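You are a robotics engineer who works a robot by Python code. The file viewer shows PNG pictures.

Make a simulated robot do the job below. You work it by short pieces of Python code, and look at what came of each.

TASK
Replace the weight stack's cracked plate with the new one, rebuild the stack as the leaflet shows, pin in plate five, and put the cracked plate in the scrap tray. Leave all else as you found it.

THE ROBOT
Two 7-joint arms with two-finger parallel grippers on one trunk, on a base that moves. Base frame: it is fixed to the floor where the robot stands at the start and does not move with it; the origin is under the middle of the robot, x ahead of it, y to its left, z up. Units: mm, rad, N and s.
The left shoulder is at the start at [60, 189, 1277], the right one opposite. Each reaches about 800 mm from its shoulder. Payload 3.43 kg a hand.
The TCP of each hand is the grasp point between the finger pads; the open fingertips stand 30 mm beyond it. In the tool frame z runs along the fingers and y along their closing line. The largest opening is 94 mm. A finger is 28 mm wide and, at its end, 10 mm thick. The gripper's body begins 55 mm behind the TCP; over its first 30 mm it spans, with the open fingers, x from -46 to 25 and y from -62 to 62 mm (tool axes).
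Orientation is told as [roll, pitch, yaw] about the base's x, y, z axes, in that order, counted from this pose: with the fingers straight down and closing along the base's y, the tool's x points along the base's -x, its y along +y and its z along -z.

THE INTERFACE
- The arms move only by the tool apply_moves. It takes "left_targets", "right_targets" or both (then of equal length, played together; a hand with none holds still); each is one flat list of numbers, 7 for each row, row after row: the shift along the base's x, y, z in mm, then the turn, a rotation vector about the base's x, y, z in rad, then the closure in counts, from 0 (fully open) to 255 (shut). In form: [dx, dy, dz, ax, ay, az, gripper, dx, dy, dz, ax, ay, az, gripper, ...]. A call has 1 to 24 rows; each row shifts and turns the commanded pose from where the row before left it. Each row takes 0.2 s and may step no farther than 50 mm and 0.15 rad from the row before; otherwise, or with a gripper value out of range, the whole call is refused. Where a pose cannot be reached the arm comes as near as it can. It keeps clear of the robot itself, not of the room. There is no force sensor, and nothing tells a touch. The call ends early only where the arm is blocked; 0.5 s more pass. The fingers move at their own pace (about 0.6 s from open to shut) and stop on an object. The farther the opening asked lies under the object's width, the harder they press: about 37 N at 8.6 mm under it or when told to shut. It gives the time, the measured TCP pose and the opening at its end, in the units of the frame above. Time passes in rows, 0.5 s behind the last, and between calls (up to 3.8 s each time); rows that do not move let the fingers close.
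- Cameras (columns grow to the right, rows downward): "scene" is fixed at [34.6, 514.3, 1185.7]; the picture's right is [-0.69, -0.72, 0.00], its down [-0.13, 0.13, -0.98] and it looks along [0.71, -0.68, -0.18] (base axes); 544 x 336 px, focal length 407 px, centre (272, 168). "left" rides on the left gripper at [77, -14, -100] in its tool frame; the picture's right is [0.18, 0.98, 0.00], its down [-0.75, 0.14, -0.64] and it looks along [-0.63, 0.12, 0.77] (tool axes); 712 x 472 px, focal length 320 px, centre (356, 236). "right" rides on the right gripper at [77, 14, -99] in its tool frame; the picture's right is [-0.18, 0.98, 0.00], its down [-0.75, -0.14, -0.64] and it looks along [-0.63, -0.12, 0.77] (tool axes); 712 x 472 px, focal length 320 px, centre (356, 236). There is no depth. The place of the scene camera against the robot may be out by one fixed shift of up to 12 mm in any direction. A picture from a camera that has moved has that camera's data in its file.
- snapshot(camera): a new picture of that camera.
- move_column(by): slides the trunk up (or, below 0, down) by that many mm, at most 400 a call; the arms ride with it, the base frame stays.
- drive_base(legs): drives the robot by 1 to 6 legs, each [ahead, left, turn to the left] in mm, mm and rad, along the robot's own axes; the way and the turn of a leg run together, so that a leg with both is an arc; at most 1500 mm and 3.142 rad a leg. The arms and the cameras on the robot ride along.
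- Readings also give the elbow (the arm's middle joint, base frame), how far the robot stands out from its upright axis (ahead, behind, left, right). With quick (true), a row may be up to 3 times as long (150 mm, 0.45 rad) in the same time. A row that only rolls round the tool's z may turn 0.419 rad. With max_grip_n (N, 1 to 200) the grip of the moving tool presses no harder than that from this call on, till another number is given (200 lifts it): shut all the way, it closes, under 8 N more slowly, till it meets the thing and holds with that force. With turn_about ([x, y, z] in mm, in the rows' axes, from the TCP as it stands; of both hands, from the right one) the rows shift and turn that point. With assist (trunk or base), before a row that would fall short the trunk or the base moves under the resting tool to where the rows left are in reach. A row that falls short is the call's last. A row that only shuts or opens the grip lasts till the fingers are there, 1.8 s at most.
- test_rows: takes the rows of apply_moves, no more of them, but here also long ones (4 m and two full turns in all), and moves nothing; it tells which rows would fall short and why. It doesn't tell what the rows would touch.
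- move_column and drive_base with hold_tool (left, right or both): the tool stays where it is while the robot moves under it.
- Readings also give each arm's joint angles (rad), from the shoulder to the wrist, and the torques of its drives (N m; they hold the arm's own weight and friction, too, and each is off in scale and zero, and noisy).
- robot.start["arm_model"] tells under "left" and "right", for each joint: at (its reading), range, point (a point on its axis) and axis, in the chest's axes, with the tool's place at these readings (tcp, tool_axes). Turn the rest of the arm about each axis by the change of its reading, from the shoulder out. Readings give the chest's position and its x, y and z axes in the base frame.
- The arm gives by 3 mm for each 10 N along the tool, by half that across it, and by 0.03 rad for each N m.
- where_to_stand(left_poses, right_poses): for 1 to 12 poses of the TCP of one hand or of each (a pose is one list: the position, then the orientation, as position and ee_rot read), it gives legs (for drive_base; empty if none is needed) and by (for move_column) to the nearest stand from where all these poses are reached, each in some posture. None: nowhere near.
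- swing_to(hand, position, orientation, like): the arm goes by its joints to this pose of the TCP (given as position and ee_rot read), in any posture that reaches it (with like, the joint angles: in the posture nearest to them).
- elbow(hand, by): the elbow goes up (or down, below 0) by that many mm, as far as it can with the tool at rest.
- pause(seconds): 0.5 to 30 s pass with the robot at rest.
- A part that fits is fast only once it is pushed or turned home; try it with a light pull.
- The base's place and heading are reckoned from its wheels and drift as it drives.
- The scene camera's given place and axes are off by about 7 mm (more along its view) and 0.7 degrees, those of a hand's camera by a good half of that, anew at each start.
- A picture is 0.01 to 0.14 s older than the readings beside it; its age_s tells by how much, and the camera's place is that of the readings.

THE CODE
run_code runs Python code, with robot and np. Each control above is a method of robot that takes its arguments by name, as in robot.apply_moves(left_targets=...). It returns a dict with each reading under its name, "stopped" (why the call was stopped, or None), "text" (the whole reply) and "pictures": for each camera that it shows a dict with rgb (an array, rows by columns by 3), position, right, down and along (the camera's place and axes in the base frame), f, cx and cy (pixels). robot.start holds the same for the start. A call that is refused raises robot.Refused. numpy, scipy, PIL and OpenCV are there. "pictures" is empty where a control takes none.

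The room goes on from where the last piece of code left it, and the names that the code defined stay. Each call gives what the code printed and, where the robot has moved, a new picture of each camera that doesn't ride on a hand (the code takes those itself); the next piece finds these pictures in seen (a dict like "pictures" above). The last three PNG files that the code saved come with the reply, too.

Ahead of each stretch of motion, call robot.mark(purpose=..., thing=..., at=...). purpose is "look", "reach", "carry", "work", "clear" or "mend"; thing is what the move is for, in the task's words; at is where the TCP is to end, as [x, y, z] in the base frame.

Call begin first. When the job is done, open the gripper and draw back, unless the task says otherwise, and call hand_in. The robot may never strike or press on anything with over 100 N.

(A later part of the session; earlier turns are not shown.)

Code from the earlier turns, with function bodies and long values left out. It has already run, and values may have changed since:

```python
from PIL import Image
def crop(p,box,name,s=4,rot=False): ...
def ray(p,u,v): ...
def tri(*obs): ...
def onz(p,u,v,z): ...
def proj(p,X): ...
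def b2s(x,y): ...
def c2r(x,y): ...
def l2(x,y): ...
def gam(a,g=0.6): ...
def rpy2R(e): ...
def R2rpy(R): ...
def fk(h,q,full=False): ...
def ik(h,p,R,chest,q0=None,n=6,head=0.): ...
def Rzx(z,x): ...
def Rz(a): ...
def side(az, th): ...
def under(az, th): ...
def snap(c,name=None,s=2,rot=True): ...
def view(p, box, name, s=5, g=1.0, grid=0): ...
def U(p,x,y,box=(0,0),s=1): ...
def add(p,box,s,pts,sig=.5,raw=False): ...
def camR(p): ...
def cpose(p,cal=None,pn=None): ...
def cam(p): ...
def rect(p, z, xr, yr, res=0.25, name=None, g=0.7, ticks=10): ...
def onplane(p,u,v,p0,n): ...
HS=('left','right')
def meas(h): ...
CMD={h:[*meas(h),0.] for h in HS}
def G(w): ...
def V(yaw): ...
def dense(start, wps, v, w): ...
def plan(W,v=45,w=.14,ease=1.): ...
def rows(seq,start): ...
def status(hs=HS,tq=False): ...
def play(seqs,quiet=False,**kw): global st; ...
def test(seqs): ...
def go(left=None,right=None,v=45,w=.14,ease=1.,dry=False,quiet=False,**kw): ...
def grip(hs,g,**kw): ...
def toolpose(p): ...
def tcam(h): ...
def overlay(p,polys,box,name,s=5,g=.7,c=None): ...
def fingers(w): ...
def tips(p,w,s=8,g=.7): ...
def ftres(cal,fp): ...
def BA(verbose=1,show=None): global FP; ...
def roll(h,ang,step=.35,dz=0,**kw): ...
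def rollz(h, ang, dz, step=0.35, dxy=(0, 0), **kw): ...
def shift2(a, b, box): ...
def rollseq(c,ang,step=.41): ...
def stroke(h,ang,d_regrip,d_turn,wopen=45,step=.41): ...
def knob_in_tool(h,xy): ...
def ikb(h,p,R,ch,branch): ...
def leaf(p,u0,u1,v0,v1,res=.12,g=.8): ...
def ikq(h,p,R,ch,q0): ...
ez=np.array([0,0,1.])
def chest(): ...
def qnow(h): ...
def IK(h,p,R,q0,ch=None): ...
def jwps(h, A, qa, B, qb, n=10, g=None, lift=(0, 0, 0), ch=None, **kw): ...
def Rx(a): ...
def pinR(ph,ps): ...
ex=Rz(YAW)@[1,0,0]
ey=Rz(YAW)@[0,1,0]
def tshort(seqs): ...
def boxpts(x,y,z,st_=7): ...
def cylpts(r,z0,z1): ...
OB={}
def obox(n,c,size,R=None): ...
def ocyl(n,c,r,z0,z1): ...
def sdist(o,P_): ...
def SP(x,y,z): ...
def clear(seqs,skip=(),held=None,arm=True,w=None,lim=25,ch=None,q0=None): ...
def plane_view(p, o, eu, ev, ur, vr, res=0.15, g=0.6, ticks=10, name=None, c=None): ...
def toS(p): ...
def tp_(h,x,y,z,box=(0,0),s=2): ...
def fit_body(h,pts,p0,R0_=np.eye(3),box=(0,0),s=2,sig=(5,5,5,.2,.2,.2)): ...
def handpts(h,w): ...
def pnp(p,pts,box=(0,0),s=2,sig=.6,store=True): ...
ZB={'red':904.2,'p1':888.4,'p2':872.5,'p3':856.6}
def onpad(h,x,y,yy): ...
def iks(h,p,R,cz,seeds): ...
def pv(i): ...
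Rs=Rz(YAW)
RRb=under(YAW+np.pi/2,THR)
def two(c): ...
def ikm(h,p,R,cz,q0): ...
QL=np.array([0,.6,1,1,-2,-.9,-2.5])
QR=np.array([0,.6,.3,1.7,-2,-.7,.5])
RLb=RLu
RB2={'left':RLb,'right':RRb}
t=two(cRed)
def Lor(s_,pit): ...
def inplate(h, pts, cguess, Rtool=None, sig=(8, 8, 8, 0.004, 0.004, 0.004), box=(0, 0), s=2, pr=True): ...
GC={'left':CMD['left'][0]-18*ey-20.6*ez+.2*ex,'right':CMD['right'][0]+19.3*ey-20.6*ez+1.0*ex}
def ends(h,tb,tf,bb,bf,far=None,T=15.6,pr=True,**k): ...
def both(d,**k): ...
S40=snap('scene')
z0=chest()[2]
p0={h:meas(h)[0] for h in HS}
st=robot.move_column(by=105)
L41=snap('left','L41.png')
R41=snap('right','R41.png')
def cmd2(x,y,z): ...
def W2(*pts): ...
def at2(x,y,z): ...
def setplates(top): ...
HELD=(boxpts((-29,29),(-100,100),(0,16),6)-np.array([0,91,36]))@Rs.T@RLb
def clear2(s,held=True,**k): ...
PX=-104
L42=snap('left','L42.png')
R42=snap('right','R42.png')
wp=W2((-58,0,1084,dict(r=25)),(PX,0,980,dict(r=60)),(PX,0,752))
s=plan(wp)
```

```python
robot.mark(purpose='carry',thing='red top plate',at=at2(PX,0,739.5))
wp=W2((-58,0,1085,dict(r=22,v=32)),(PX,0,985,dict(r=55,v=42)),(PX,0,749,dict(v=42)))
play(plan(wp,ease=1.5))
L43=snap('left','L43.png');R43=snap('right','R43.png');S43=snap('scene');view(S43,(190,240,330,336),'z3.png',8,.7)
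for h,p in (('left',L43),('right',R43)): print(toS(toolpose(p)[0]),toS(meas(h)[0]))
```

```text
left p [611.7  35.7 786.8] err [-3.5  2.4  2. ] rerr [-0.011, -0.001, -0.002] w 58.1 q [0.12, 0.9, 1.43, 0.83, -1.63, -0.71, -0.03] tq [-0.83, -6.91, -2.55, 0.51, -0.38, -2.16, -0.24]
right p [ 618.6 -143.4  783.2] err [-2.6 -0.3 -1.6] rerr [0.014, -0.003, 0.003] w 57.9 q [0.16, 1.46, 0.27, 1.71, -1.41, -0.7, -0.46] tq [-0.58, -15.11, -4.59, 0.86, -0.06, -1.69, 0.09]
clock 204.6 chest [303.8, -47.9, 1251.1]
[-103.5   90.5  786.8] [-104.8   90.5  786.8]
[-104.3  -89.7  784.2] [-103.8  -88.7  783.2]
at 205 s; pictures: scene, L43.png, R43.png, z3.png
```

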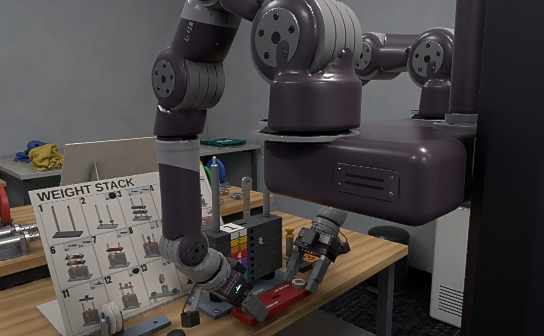

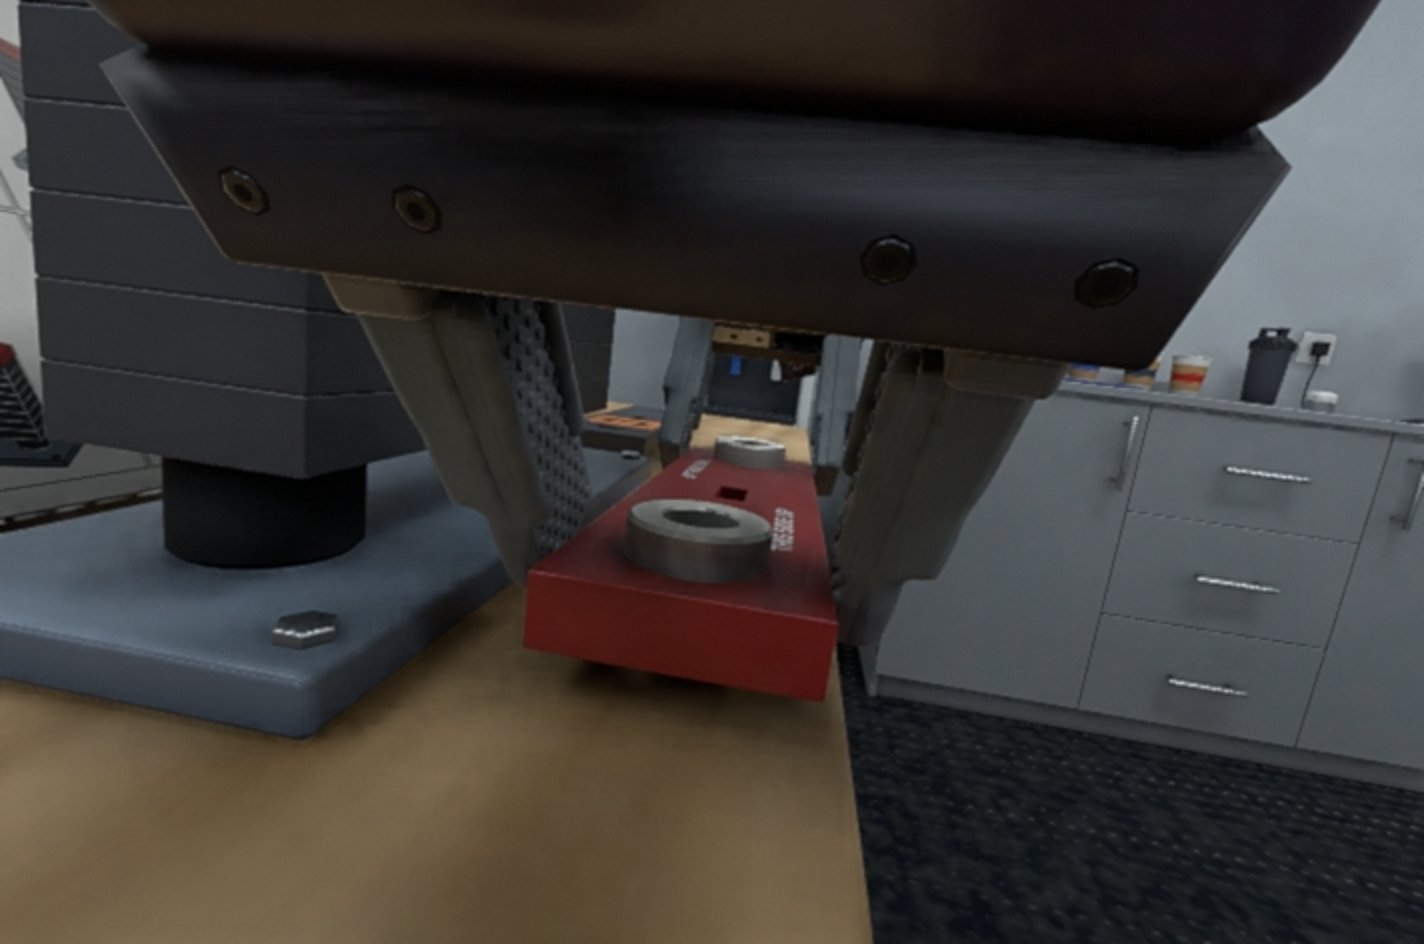

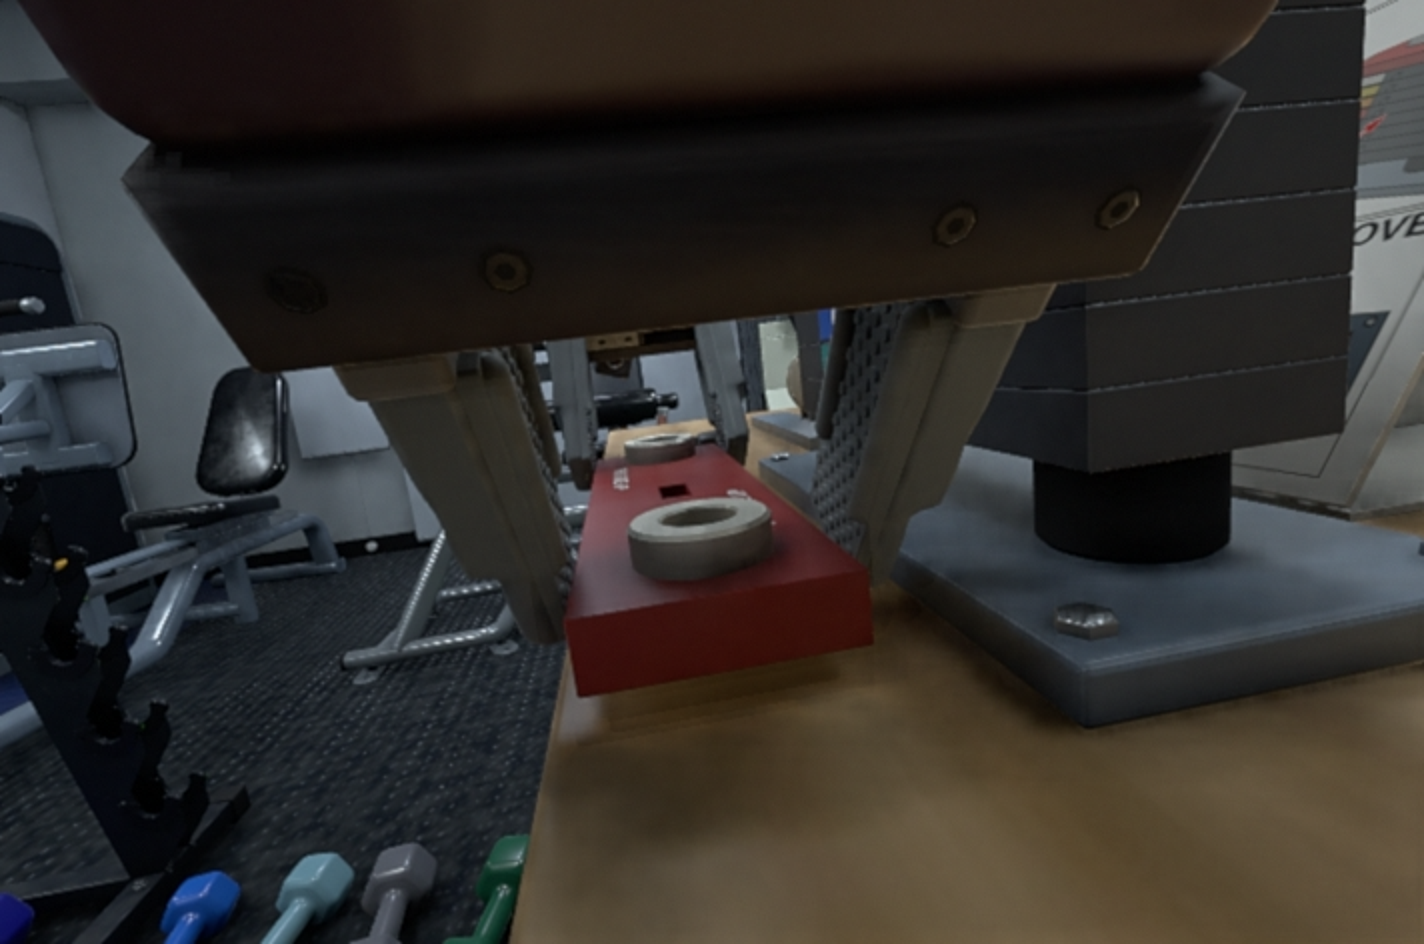

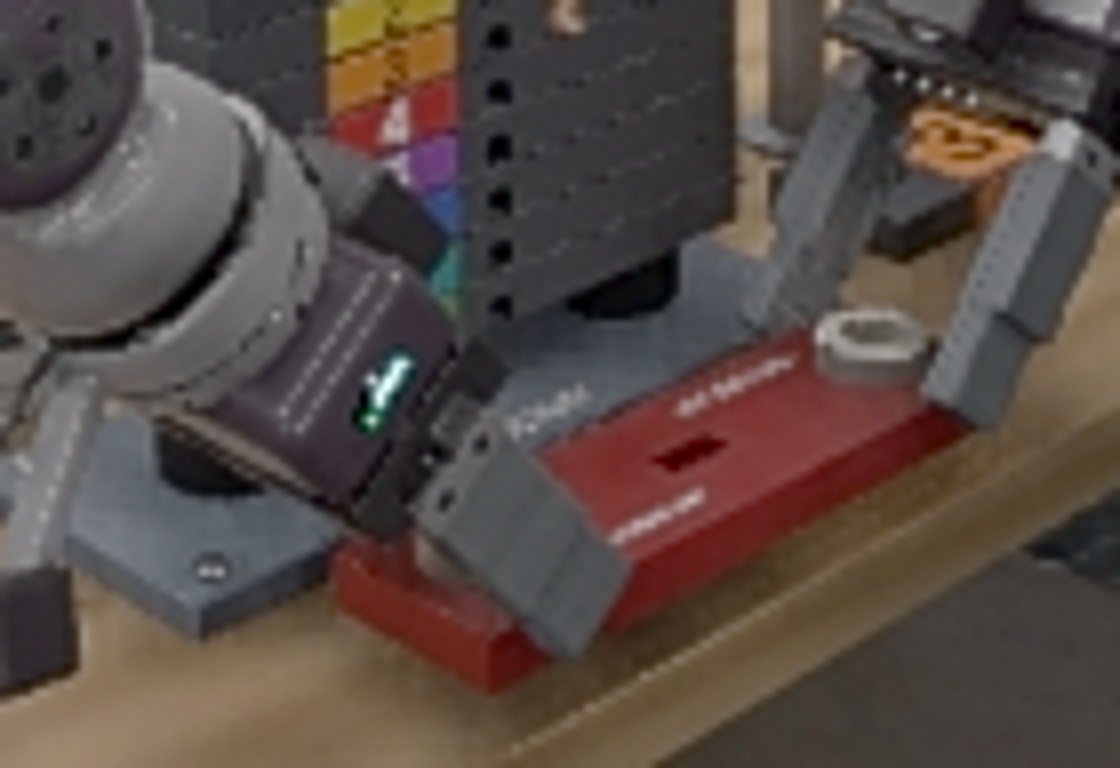

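```python
for p,a,b,c_,sg in ((L43,(303,738),(304,478),(825,702),1),(R43,(1088,727),(1089,471),(577,698),-1)):
    print('base foot',toS(onplane(*U(p,*a,(0,0),2),SP(0,sg*122.5,0),ey)),'stack corner',toS(onplane(*U(p,*b,(0,0),2),SP(0,sg*100,0),ey)),'plate corner',toS(onplane(*U(p,*c_,(0,0),2),SP(0,sg*99,0),ey)))
```

```text
base foot [-41.1 122.5 739.2] stack corner [-22. 100. 779.] plate corner [-130.6   99.   750.9]
base foot [ -49.2 -122.5  741.1] stack corner [ -30.8 -100.   779.1] plate corner [-135.   -99.   750.3]
at 205 s; pictures: none, as the robot has not moved
```

```python
go(left=[dict(p=CMD['left'][0]-11.5*ez,v=6)],right=[dict(p=CMD['right'][0]-9.3*ez,v=6)])
L44=snap('left');R44=snap('right')
Image.fromarray(np.hstack([np.array(view(L44,(230,260,450,390),None,3,.6)),np.array(view(R44,(260,260,480,390),None,3,.6))])).save('z1.png')
for h,p in (('left',L44),('right',R44)): print(toS(toolpose(p)[0]),toS(meas(h)[0]))
```

```text
left p [612.7  35.1 775.8] err [-2.5  1.8  2.5] rerr [-0.011, 0.0, -0.003] w 58.1 q [0.11, 0.96, 1.4, 0.79, -1.63, -0.71, -0.03] tq [-1.74, -6.13, -2.72, -0.19, -0.3, -1.63, -0.09]
right p [ 619.2 -143.8  775.8] err [-2.  -0.7  0.3] rerr [0.001, -0.001, 0.001] w 57.9 q [0.15, 1.48, 0.27, 1.68, -1.41, -0.7, -0.46] tq [-0.07, -14.36, -4.27, 1.08, -0.52, -2.18, 0.04]
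clock 205.6 chest [304.3, -47.9, 1251.0]
[-103.4   90.4  776.9] [-103.8   89.9  775.8]
[-104.   -89.9  775.3] [-103.2  -89.1  775.8]
at 206 s; pictures: scene, z1.png
```

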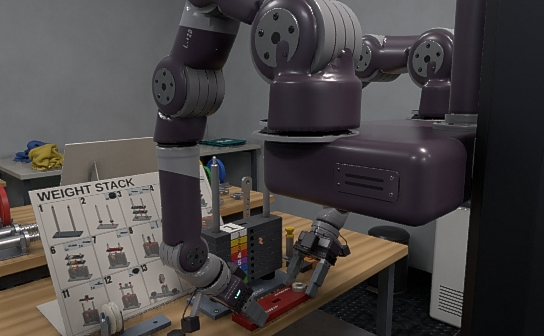

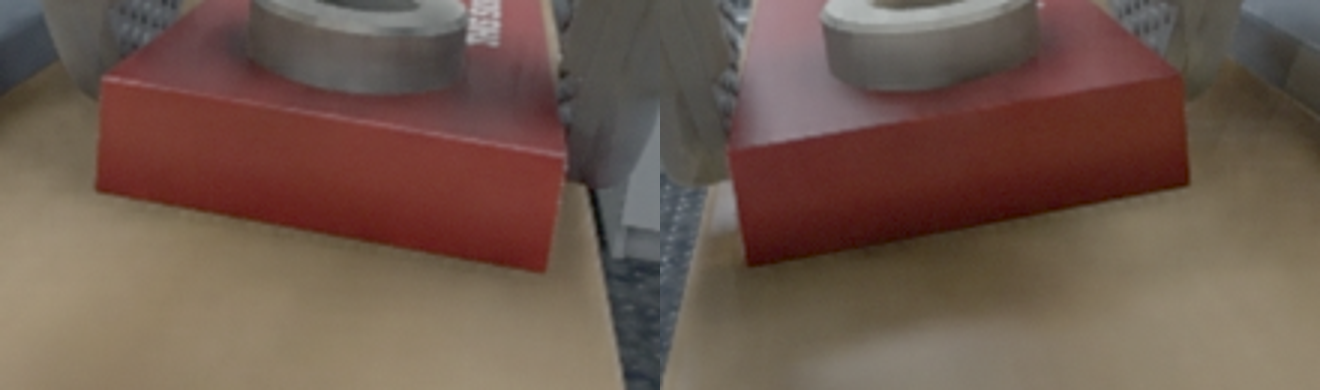

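```python
PC={'red':{h:CMD[h][0].copy() for h in HS}}
GC['left']=GC['left']+.6*ex;GC['right']=GC['right']-.5*ex
OUT={'left':ey,'right':-ey}
def back(p,h,d): return p-d*RB2[h][:,2]
def to_stack(z,g=72,dx=0,dy=0):
    W={}
    for h in HS:
        tg=cmd2(dx,dy,z)[h];a=CMD[h][0];pr=back(tg,h,56)
        W[h]=[dict(p=back(a,h,56),r=35,v=40),dict(p=pr+ex*(PX+18)+ez*2,r=45,g=G(g)),dict(p=pr,r=22,v=40),dict(p=back(tg,h,12),v=24),dict(p=tg,v=12)]
    return W
robot.mark(purpose='clear',thing='red top plate',at=back(two(SP(PX,0,739.5))['left'],'left',56).tolist())
grip(HS,G(68),quiet=True)
L45=snap('left');R45=snap('right')
obox('pile',SP(PX,0,747.5),(58,200,16))
s=plan(to_stack(ZB['p1']));test(s);clear(s)
```

```text
11 rows: every row is in reach
left 11 rows; near: {'finger/pile': (2.4, 1), 'finger/plates': (3.8, 11), 'finger/base': (6.0, 1), 'body/rodL': (6.2, 11), 'finger/table': (6.7, 1), 'finger/rodL': (11.2, 7), 'body/plates': (24.2, 1)} ik 0.0 [0.08, 0.59, 1.11, 1.15, -1.95, -0.76, 0.44]
right 11 rows; near: {'finger/pile': (2.2, 1), 'finger/plates': (4.7, 11), 'finger/base': (5.8, 1), 'body/rodR': (6.6, 11), 'finger/table': (8.9, 1), 'finger/rodR': (11.7, 7), 'body/plates': (24.3, 1)} ik 0.0 [0.1, 1.14, 0.03, 1.86, -1.83, -0.72, 0.17]
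at 206 s; pictures: scene
```

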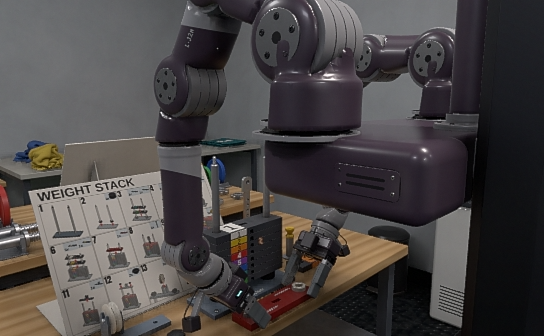

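```python
robot.mark(purpose='reach',thing='plate 1',at=at2(0,0,ZB['p1']))
play(s)
def look2(n,zoom=True):
    a,b=snap('left'),snap('right')
    Image.fromarray(np.vstack([np.array(view(a,(200,195,500,400),None,4,.65)),np.array(view(b,(200,195,500,400),None,4,.65))])).save(n)
    for h,p in (('left',a),('right',b)): print(h,'cam',toS(toolpose(p)[0]),'read',toS(meas(h)[0]))
    return a,b
L46,R46=look2('z1.png')
```

```text
left p [715.6  37.4 925.6] err [-4.1  0.6  1.4] rerr [-0.001, -0.0, -0.004] w 71.7 q [0.09, 0.59, 1.12, 1.15, -1.94, -0.76, 0.42] tq [0.24, -7.86, -5.69, -2.74, 0.31, -0.88, -0.07]
right p [ 723.5 -140.6  924.7] err [-1.1 -1.   0.5] rerr [0.003, 0.002, 0.002] w 71.9 q [0.1, 1.14, 0.07, 1.83, -1.82, -0.72, 0.15] tq [-0.26, -14.51, -4.98, -0.63, 0.16, -0.79, -0.06]
clock 208.9 chest [304.1, -47.8, 1257.8]
left cam [  0.1  89.7 925. ] read [ -0.9  88.8 925.6]
right cam [  0.7 -90.  924.8] read [  1.2 -89.4 924.7]
at 209 s; pictures: scene, z1.png
```

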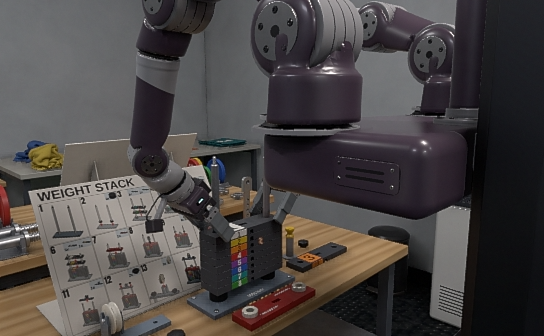

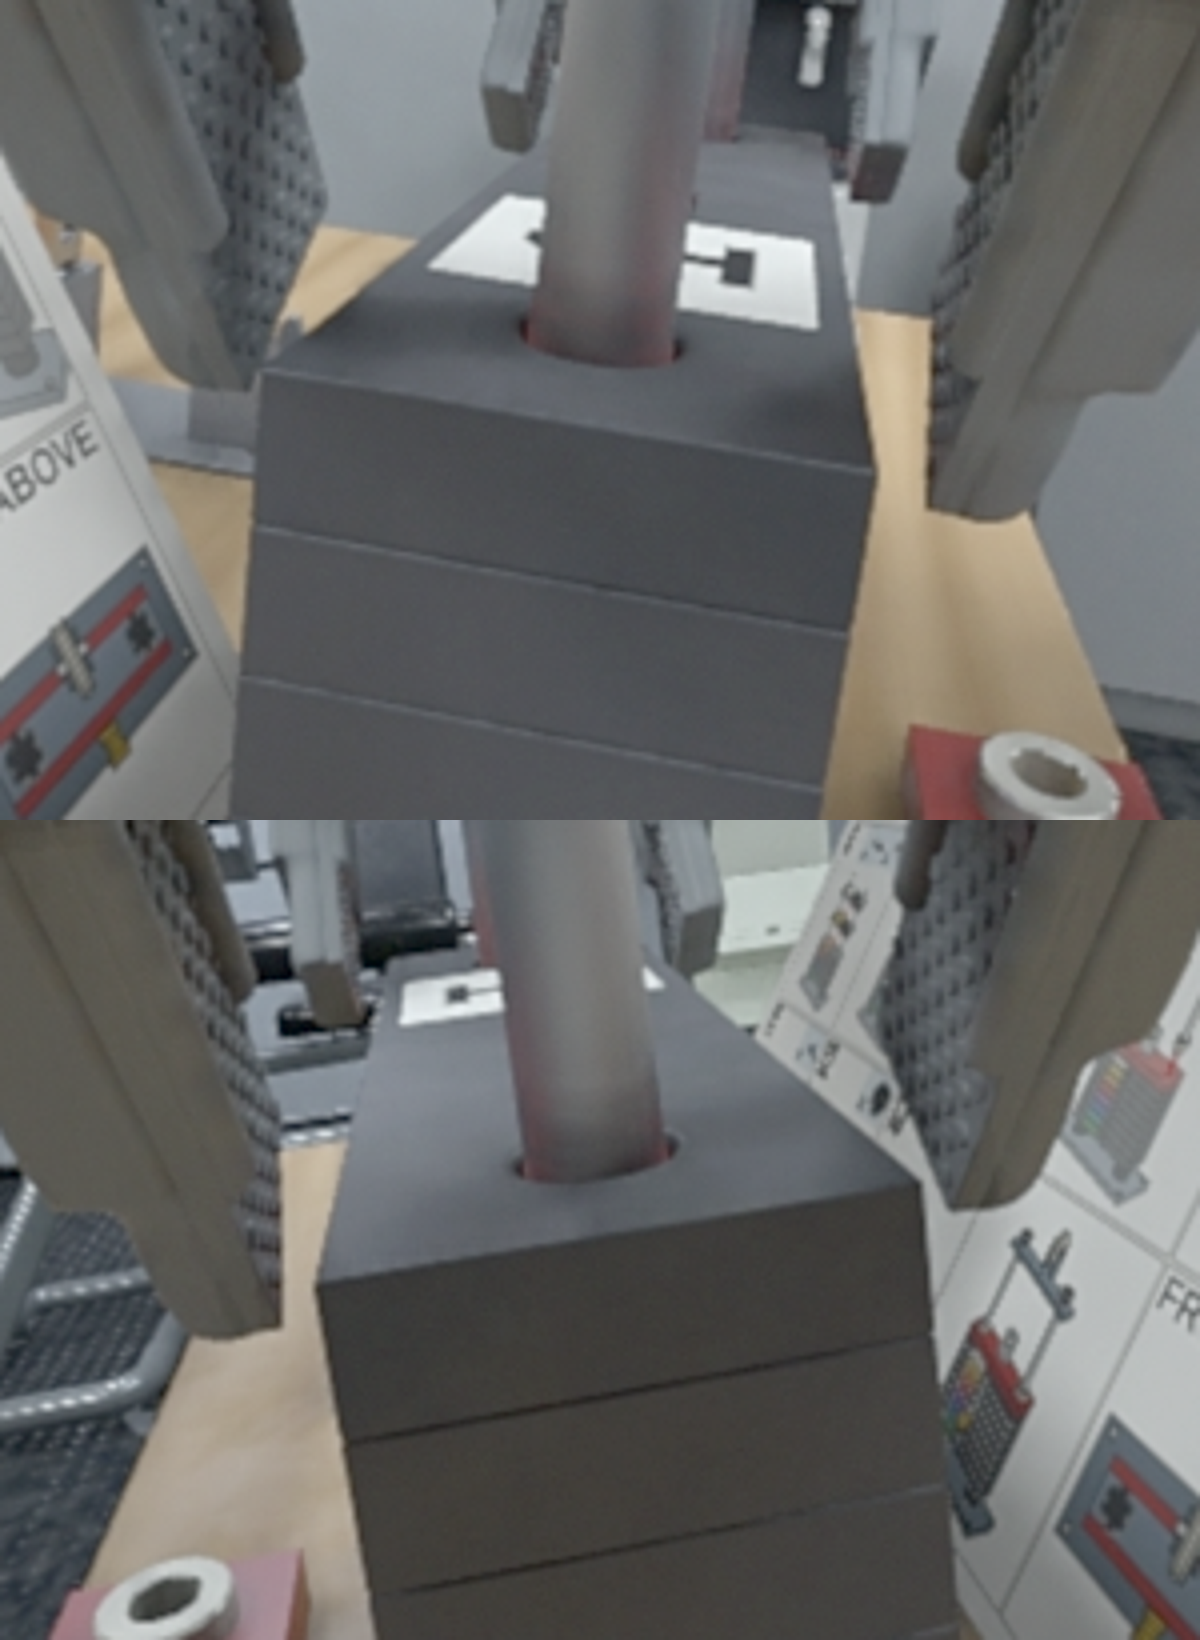

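```python
def ends2(l,r,T=15.9):
    k=dict(box=(200,195),s=4,T=T)
    return ends('left',*l,**k),ends('right',*[(x,y-820) for x,y in r],**k)
ends2([(262,370),(875,470),(253,525),(850,633),(827,135)],[(921,1183),(319,1283),(933,1335),(346,1443),(388,958)])
def close2(dl=np.zeros(3),dr=np.zeros(3)):
    if np.any(dl) or np.any(dr): play({'left':[[CMD['left'][0]+dl,RLb,255]]*3,'right':[[CMD['right'][0]+dr,RRb,255]]*3})
    else: grip(HS,255)
    assert all(56.5<st[h+'_grip_width']<59.5 for h in HS)
close2(-.3*ex,-1.1*ex)
GC['right']=GC['right']-.6*ex
def off_to_pile(tg):
    W=W2((-.6,0,1088,dict(r=12,v=30)),(-58,0,1090,dict(r=22,v=32)),(PX,0,990,dict(r=55,v=42)))
    for h in HS: W[h]=[dict(p=CMD[h][0]+8*ez,v=12)]+W[h]+[dict(p=tg[h]+16*ez,v=42),dict(p=tg[h],v=9)]
    return W
setplates(ZB['p1']);obox('pile',SP(PX,0,751),(58,200,23))
tg={h:PC['red'][h]+23.8*ez for h in HS}
s=plan(off_to_pile(tg));test(s);clear2(s)
```

```text
left tcp in plate [ 0.  92.3 37.5] plate turn (stack axes) [0.0, 0.004, 0.001] res 0.5
right tcp in plate [  1.  -92.6  36.9] plate turn (stack axes) [0.003, 0.002, 0.001] res 0.3
left p [715.4  38.2 926.1] err [-4.   1.5  1.9] rerr [0.0, -0.002, -0.003] w 57.8 q [0.09, 0.58, 1.13, 1.15, -1.94, -0.76, 0.41] tq [-0.66, -7.47, -5.81, -2.28, -0.09, -1.04, 0.18]
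right p [ 722.4 -141.8  924.5] err [-1.1 -2.1  0.3] rerr [0.004, 0.0, 0.001] w 58.0 q [0.1, 1.14, 0.07, 1.84, -1.82, -0.72, 0.14] tq [-0.4, -13.94, -4.82, -0.42, 0.21, -0.9, -0.16]
clock 209.8 chest [304.4, -47.7, 1257.8]
19 rows: every row is in reach
left 19 rows; near: {'held/rodR': (-4.8, 7), 'held/rodL': (-4.7, 6), 'held/pile': (-1.4, 19), 'finger/pile': (2.6, 19), 'held/plates': (5.8, 1), 'body/rodL': (6.3, 3), 'finger/plates': (9.8, 1), 'finger/rodL': (16.0, 10), 'finger/base': (18.3, 19), 'held/table': (22.1, 19), 'held/base': (23.5, 19), 'body/plates': (24.0, 17)} ik 0.0 [0.1, 0.88, 1.45, 0.81, -1.63, -0.7, -0.0]
right 19 rows; near: {'finger/pile': (4.8, 19), 'body/rodR': (6.5, 3), 'finger/plates': (9.8, 1), 'finger/rodR': (17.1, 10), 'finger/base': (20.0, 19), 'body/plates': (24.0, 19)} ik 0.0 [0.15, 1.38, 0.36, 1.67, -1.41, -0.7, -0.44]
at 210 s; pictures: scene
```

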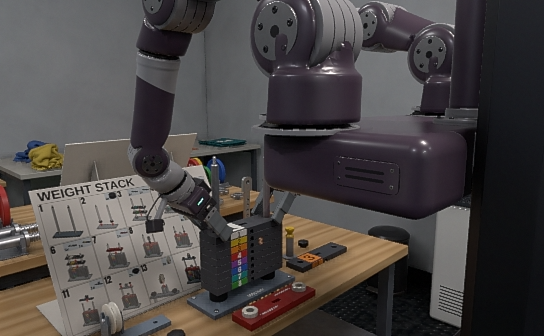

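```python
robot.mark(purpose='carry',thing='plate 1',at=at2(PX,0,763))
tg={h:PC['red'][h]+24.2*ez for h in HS}
play(plan(off_to_pile(tg)))
L47,R47=look2('z1.png')
```

```text
left p [612.6  35.5 801.2] err [-2.6  2.2  3.7] rerr [0.001, 0.0, -0.004] w 57.8 q [0.11, 0.92, 1.38, 0.88, -1.6, -0.7, -0.06] tq [0.87, -5.3, -2.71, -1.0, -0.09, 0.42, -0.17]
right p [ 618.6 -145.5  801.8] err [-2.6 -2.4  2.1] rerr [0.015, -0.001, 0.003] w 58.0 q [0.16, 1.39, 0.4, 1.62, -1.44, -0.7, -0.42] tq [-0.05, -13.35, -4.15, 0.65, -0.23, -0.71, 0.05]
clock 213.8 chest [303.4, -47.3, 1267.2]
left cam [-103.9   89.4  801. ] read [-103.9   90.3  801.2]
right cam [-104.4  -89.8  801.9] read [-103.9  -90.8  801.8]
at 214 s; pictures: scene, z1.png
```

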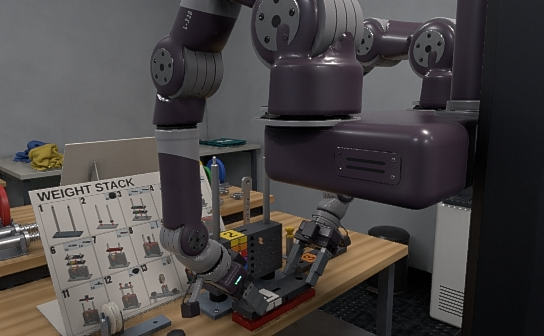

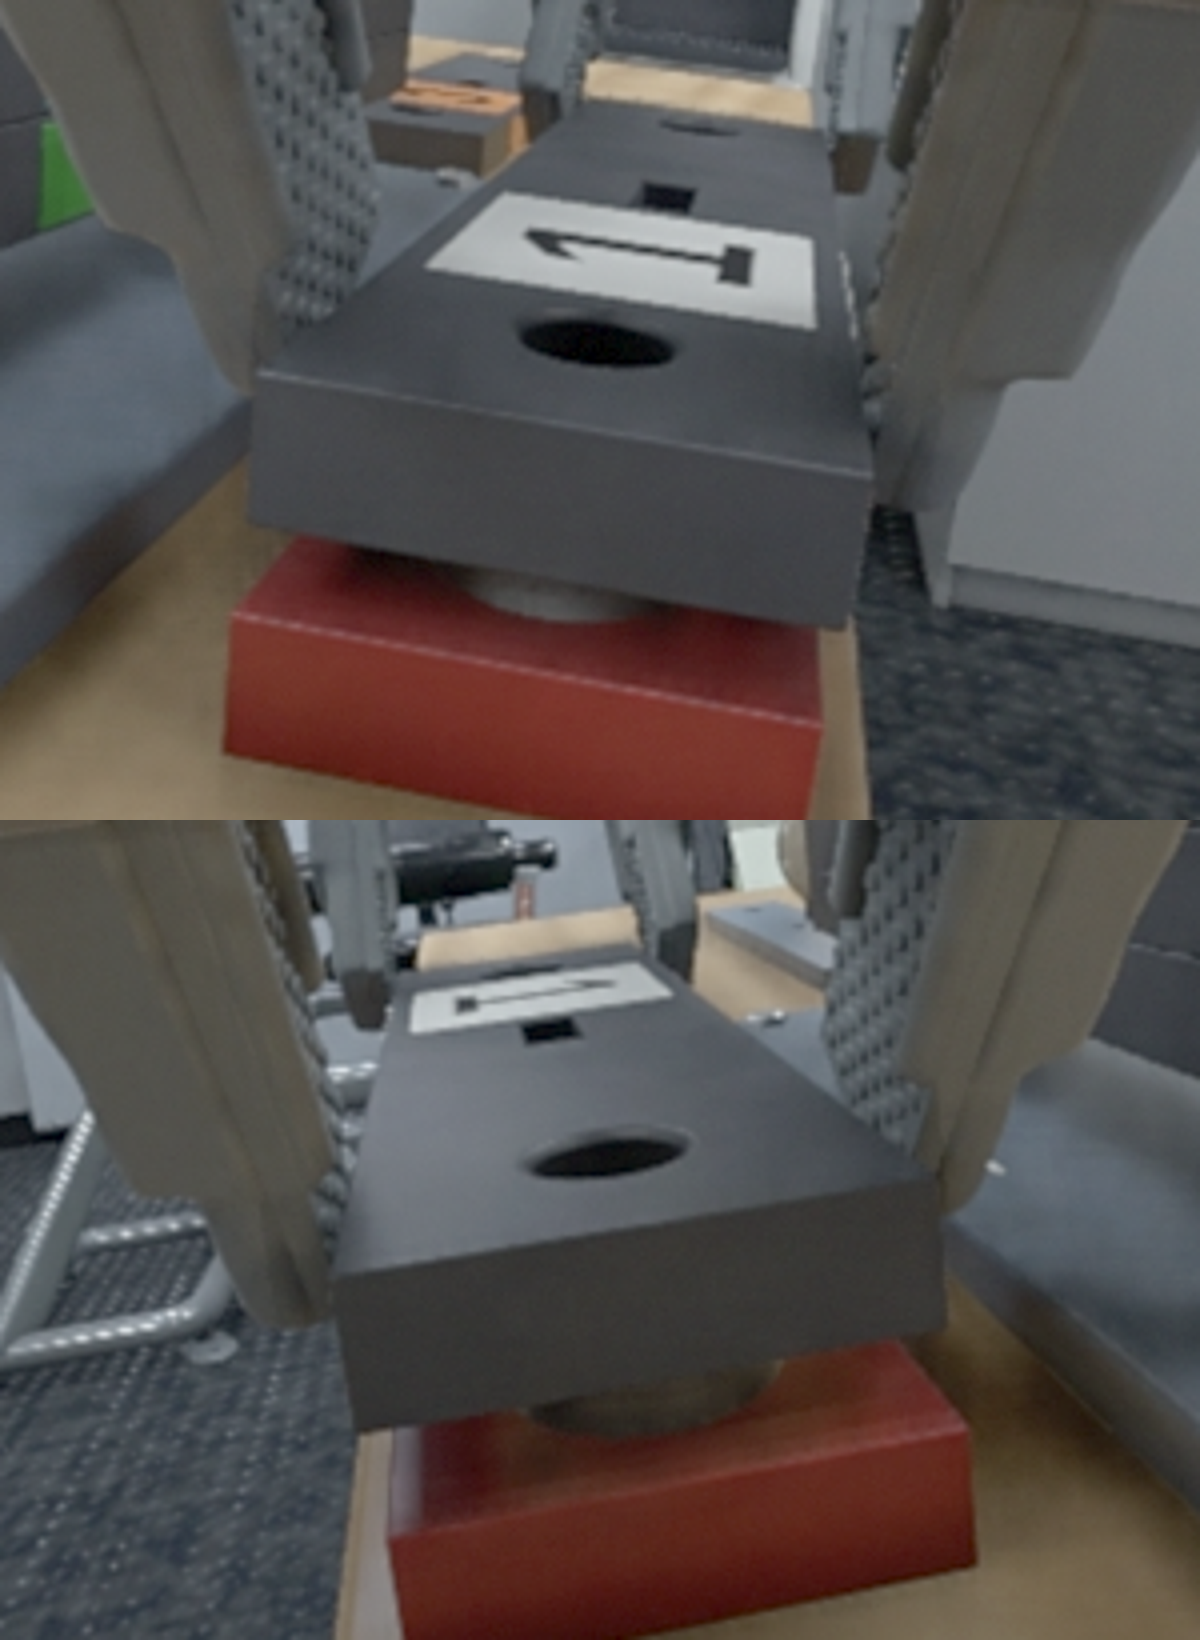

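```python
PC['p1']={h:CMD[h][0].copy() for h in HS}
robot.mark(purpose='clear',thing='plate 1',at=back(two(SP(PX,0,764))['left'],'left',56).tolist())
grip(HS,G(70),quiet=True)
L48=snap('left');R48=snap('right')
obox('pile',SP(PX,0,759.5),(58,200,40))
robot.mark(purpose='reach',thing='plate 2',at=at2(0,0,ZB['p2']))
play(plan(to_stack(ZB['p2']-.6)))
L49,R49=look2('z1.png')
```

```text
left p [717.4  39.9 906.8] err [-2.3  3.1 -0.9] rerr [-0.001, 0.001, -0.004] w 71.9 q [0.09, 0.72, 1.14, 1.01, -1.92, -0.75, 0.39] tq [-0.18, -8.2, -5.39, -2.58, 0.25, -0.87, -0.05]
right p [ 722.3 -139.9  908.9] err [-1.7 -0.2  1.2] rerr [0.005, -0.001, 0.001] w 72.1 q [0.1, 1.18, 0.21, 1.67, -1.79, -0.72, 0.12] tq [-0.25, -14.61, -4.91, -0.51, 0.13, -0.84, -0.04]
clock 217.1 chest [304.6, -48.6, 1278.7]
left cam [  1.9  89.8 907.5] read [  1.   91.2 906.8]
right cam [ -0.5 -89.7 908.9] read [ -0.  -88.6 908.9]
at 217 s; pictures: scene, z1.png
```

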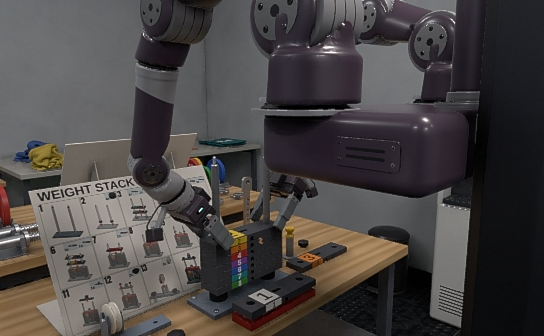

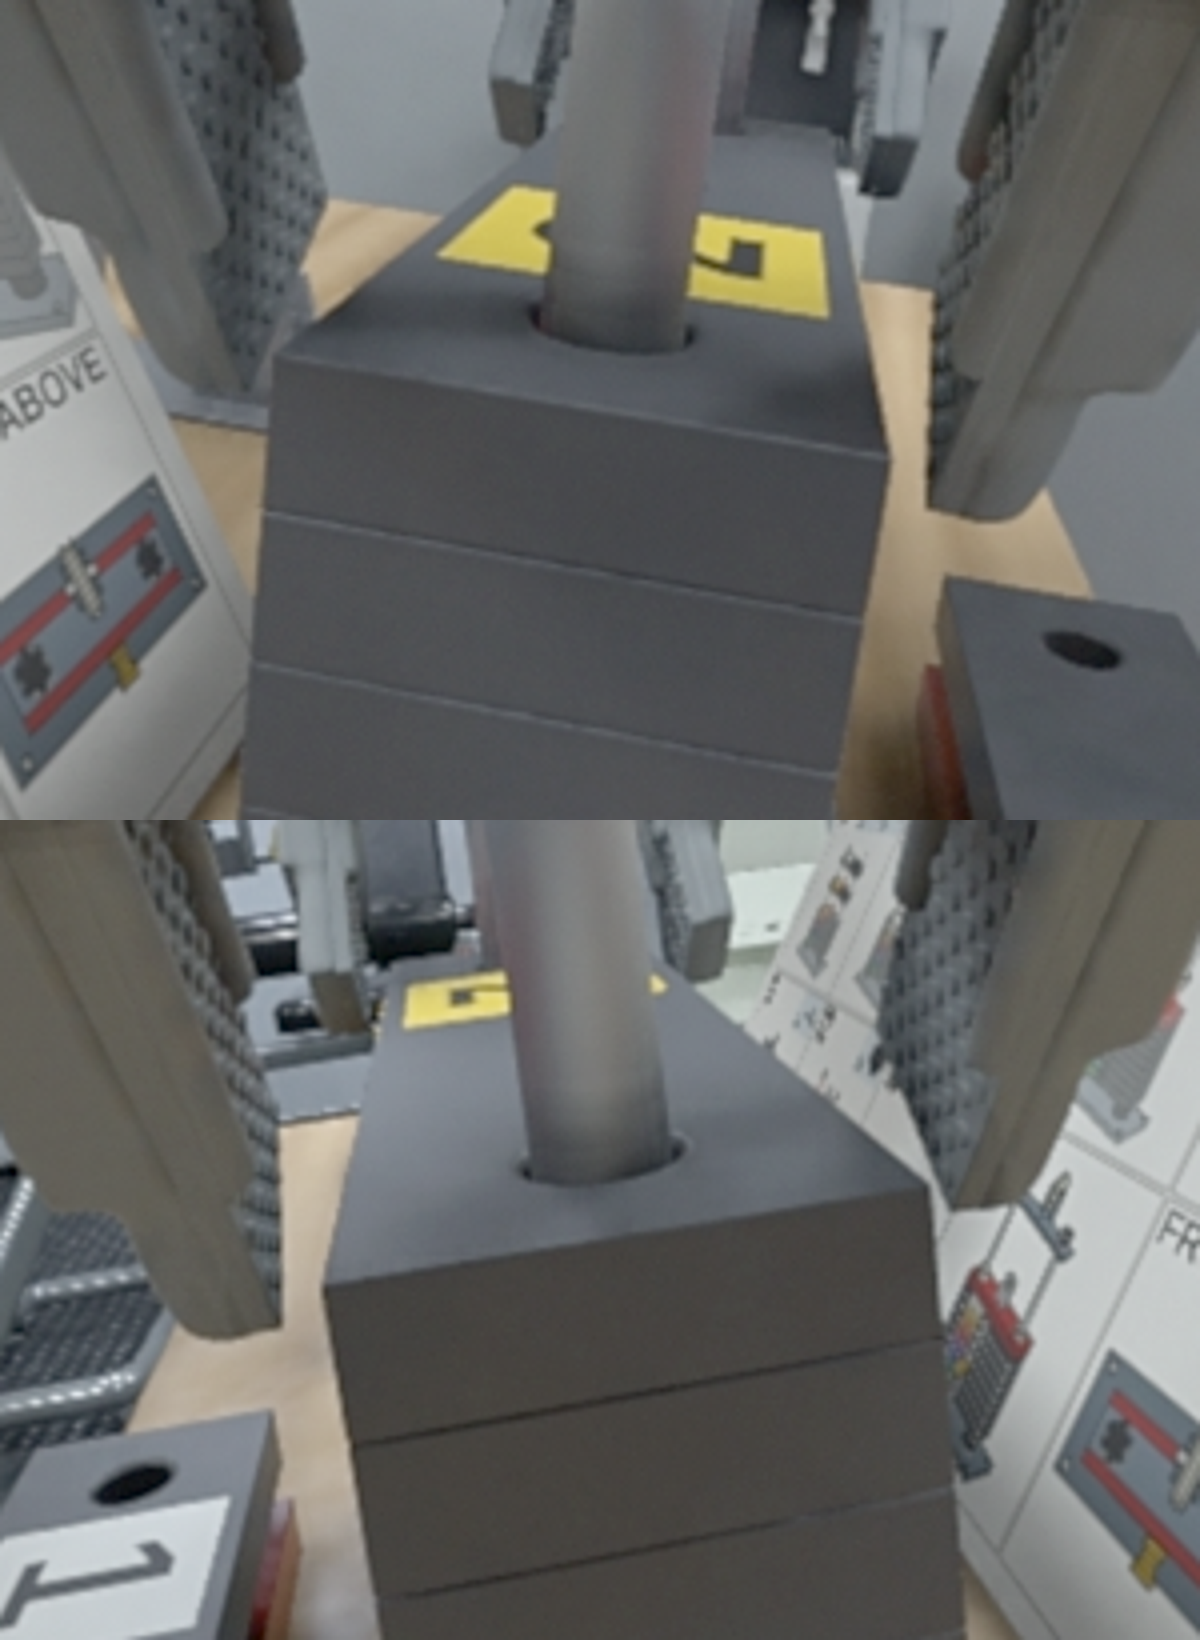

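```python
a,b=ends2([(275,356),(890,460),(264,510),(862,620),(833,130)],[(927,1185),(326,1286),(941,1336),(353,1445),(392,963)])
close2(-(a[0]+.2)*ex+.4*ez,-(b[0]+.1)*ex)
robot.mark(purpose='carry',thing='plate 2',at=at2(PX,0,780))
setplates(ZB['p2'])
tg={'left':PC['p1']['left']+(15.9+a[2]+.4-37.5+1.2)*ez,'right':PC['p1']['right']+(15.9+b[2]-36.9+1.0)*ez}
def off_to_pile(tg):
    W=W2((-.9,0,1088,dict(r=12,v=30)),(-58,0,1090,dict(r=22,v=32)),(PX,0,990,dict(r=55,v=42)))
    for h in HS: W[h]=[dict(p=CMD[h][0]+8*ez,v=12)]+W[h]+[dict(p=tg[h]+16*ez,v=42),dict(p=tg[h],v=9)]
    return W
play(plan(off_to_pile(tg)))
L50,R50=look2('z1.png')
```

```text
left tcp in plate [ 1.2 92.5 36.1] plate turn (stack axes) [-0.0, -0.001, -0.0] res 0.1
right tcp in plate [  0.5 -92.6  37.2] plate turn (stack axes) [-0.001, -0.0, 0.0] res 0.3
left p [716.7  37.3 907.7] err [-1.7  0.6 -0.4] rerr [-0.003, -0.0, -0.005] w 57.6 q [0.09, 0.72, 1.15, 1.01, -1.92, -0.75, 0.38] tq [0.26, -8.08, -5.2, -2.08, 0.07, -1.13, 0.07]
right p [ 722.2 -141.4  908.3] err [-1.3 -1.7  0.6] rerr [0.005, -0.001, 0.001] w 58.0 q [0.1, 1.18, 0.21, 1.67, -1.79, -0.72, 0.11] tq [0.08, -14.2, -4.88, -0.43, 0.0, -1.07, -0.11]
clock 217.8 chest [304.5, -48.5, 1278.7]
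left p [613.2  36.6 815.9] err [-2.   3.3  2.3] rerr [-0.001, 0.001, 0.0] w 57.6 q [0.11, 0.87, 1.41, 0.89, -1.61, -0.7, -0.05] tq [-1.02, -6.3, -2.75, -0.07, -0.34, -1.56, -0.2]
right p [ 618.4 -142.9  818.7] err [-2.8  0.2  1.8] rerr [0.006, 0.001, 0.005] w 58.0 q [0.15, 1.3, 0.51, 1.6, -1.45, -0.7, -0.4] tq [0.15, -14.03, -4.38, 0.57, -0.31, -2.24, 0.09]
clock 222.2 chest [304.1, -47.9, 1272.7]
left cam [-104.1   89.7  816.7] read [-103.2   91.4  815.9]
right cam [-104.4  -90.   819.8] read [-104.   -88.2  818.7]
at 222 s; pictures: scene, z1.png
```

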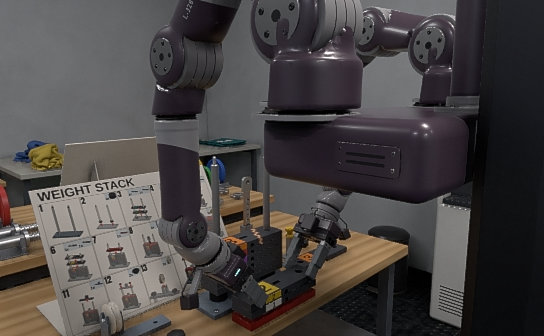

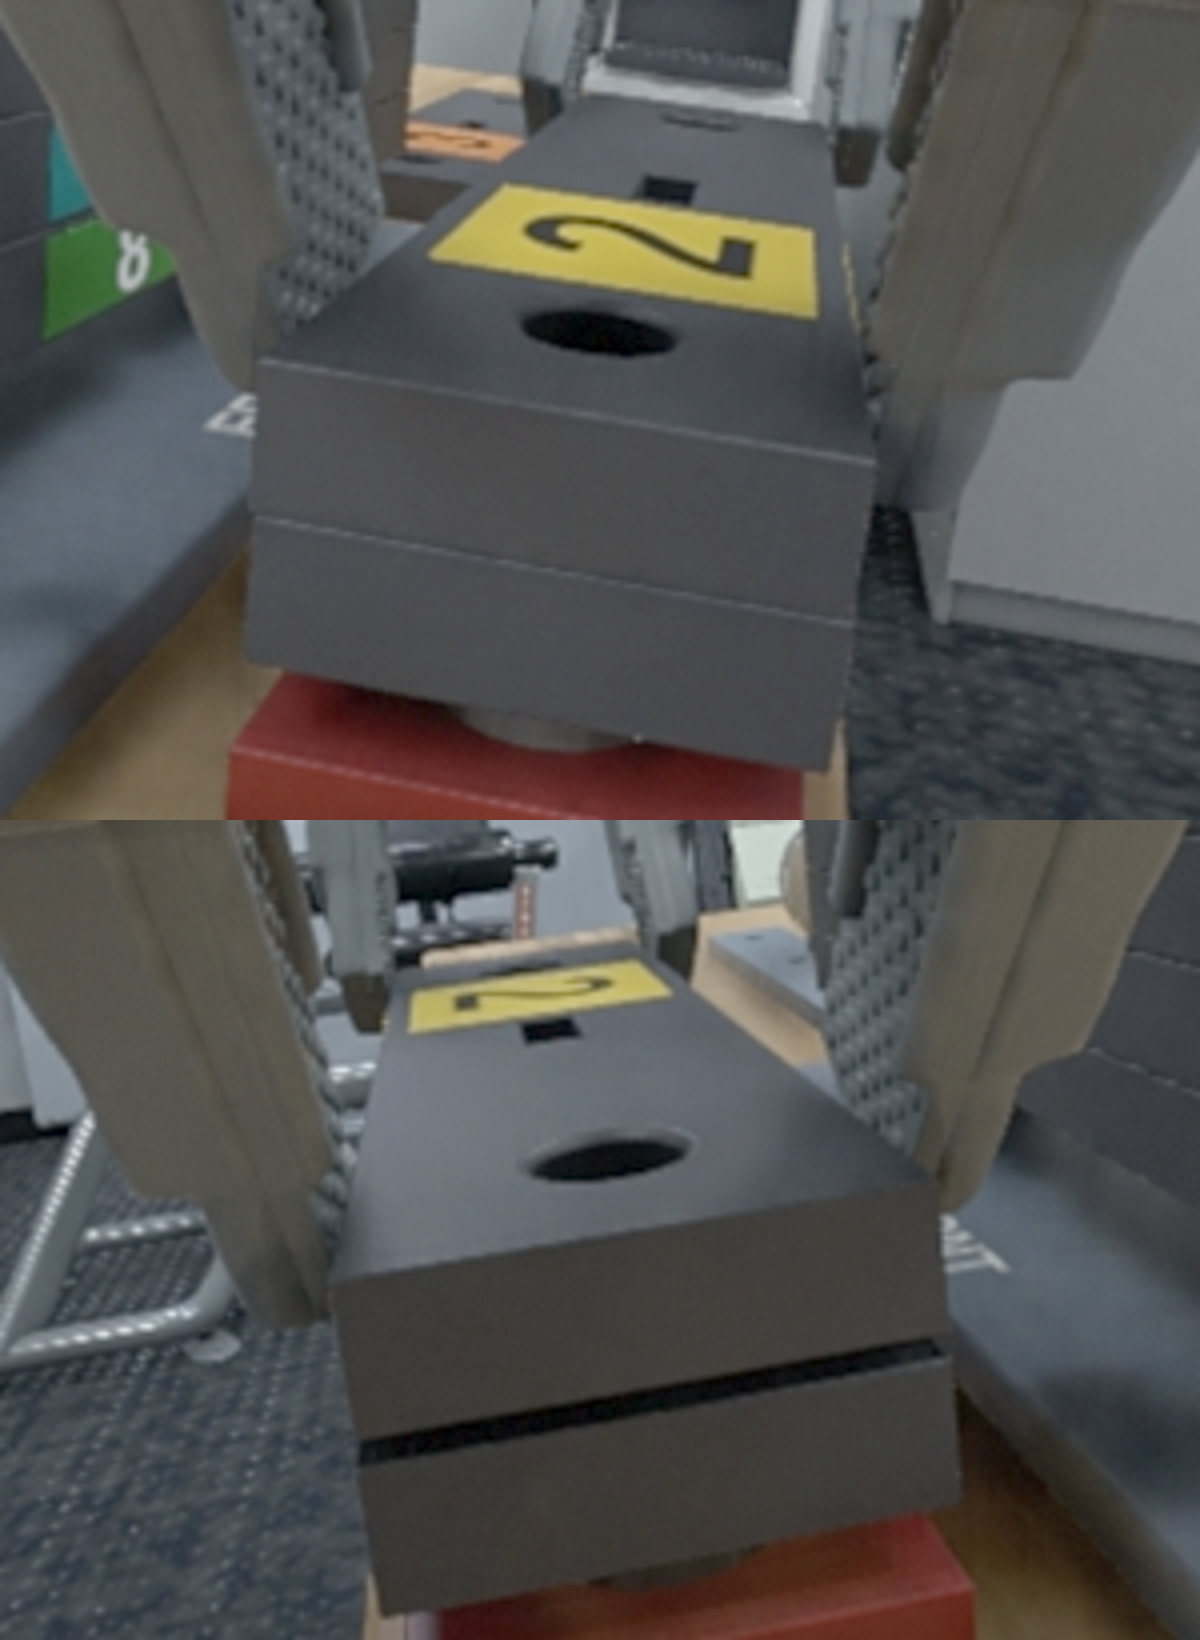

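```python
go(left=[dict(p=CMD['left'][0]-.6*ez,v=6)],right=[dict(p=CMD['right'][0]-2.6*ez,v=6)],quiet=True)
PC['p2']={h:CMD[h][0].copy() for h in HS}
robot.mark(purpose='clear',thing='plate 2',at=back(two(SP(PX,0,780))['left'],'left',56).tolist())
grip(HS,G(70),quiet=True)
L51,R51=look2('z2.png')
obox('pile',SP(PX,0,767.5),(58,200,56))
robot.mark(purpose='reach',thing='cracked plate',at=at2(0,0,ZB['p3']))
play(plan(to_stack(ZB['p3']-.3,dx=-.4)))
L52,R52=look2('z1.png')
for y in (-350,-380):
    t_=two(SP(-95,y,740));print(y,ikm('left',t_['left'],RLb,1275,QL+[0,0,0,0,0,0,3]),ikm('right',t_['right'],RRb,1275,QR))
```

```text
left cam [-102.9   89.1  814. ] read [-102.9   91.4  814.3]
right cam [-103.3  -89.1  816.3] read [-102.8  -89.3  815.3]
left p [716.   38.4 893.7] err [-3.3  1.7  1.6] rerr [0.001, 0.003, -0.005] w 71.9 q [0.08, 0.79, 1.06, 1.06, -1.88, -0.74, 0.34] tq [-0.03, -8.35, -5.24, -2.37, 0.23, -0.94, -0.07]
right p [ 721.8 -140.6  893.4] err [-1.8 -0.9  1.3] rerr [0.005, -0.001, 0.002] w 72.1 q [0.1, 1.19, 0.26, 1.62, -1.8, -0.72, 0.12] tq [-0.04, -14.52, -4.89, -0.51, 0.13, -0.8, -0.04]
clock 226.4 chest [304.1, -47.7, 1272.6]
left cam [ -0.6  89.3 893.9] read [ -0.4  89.8 893.7]
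right cam [ -2.1 -90.9 893.3] read [ -0.5 -89.3 893.4]
-350 e0 m0.78 [-0.88, 1.63, 0.34, 0.81, -1.09, -0.46, 0.51] e0 m0.10 [0.95, 2.04, -0.09, 0.46, -2.77, -1.35, 0.39]
-380 e0 m0.67 [-0.93, 1.73, 0.23, 0.71, -1.26, -0.4, 0.74] e12 m0.07 [0.98, 2.17, -0.22, 0.34, -2.79, -1.43, 0.41]
at 226 s; pictures: scene, z2.png, z1.png
```

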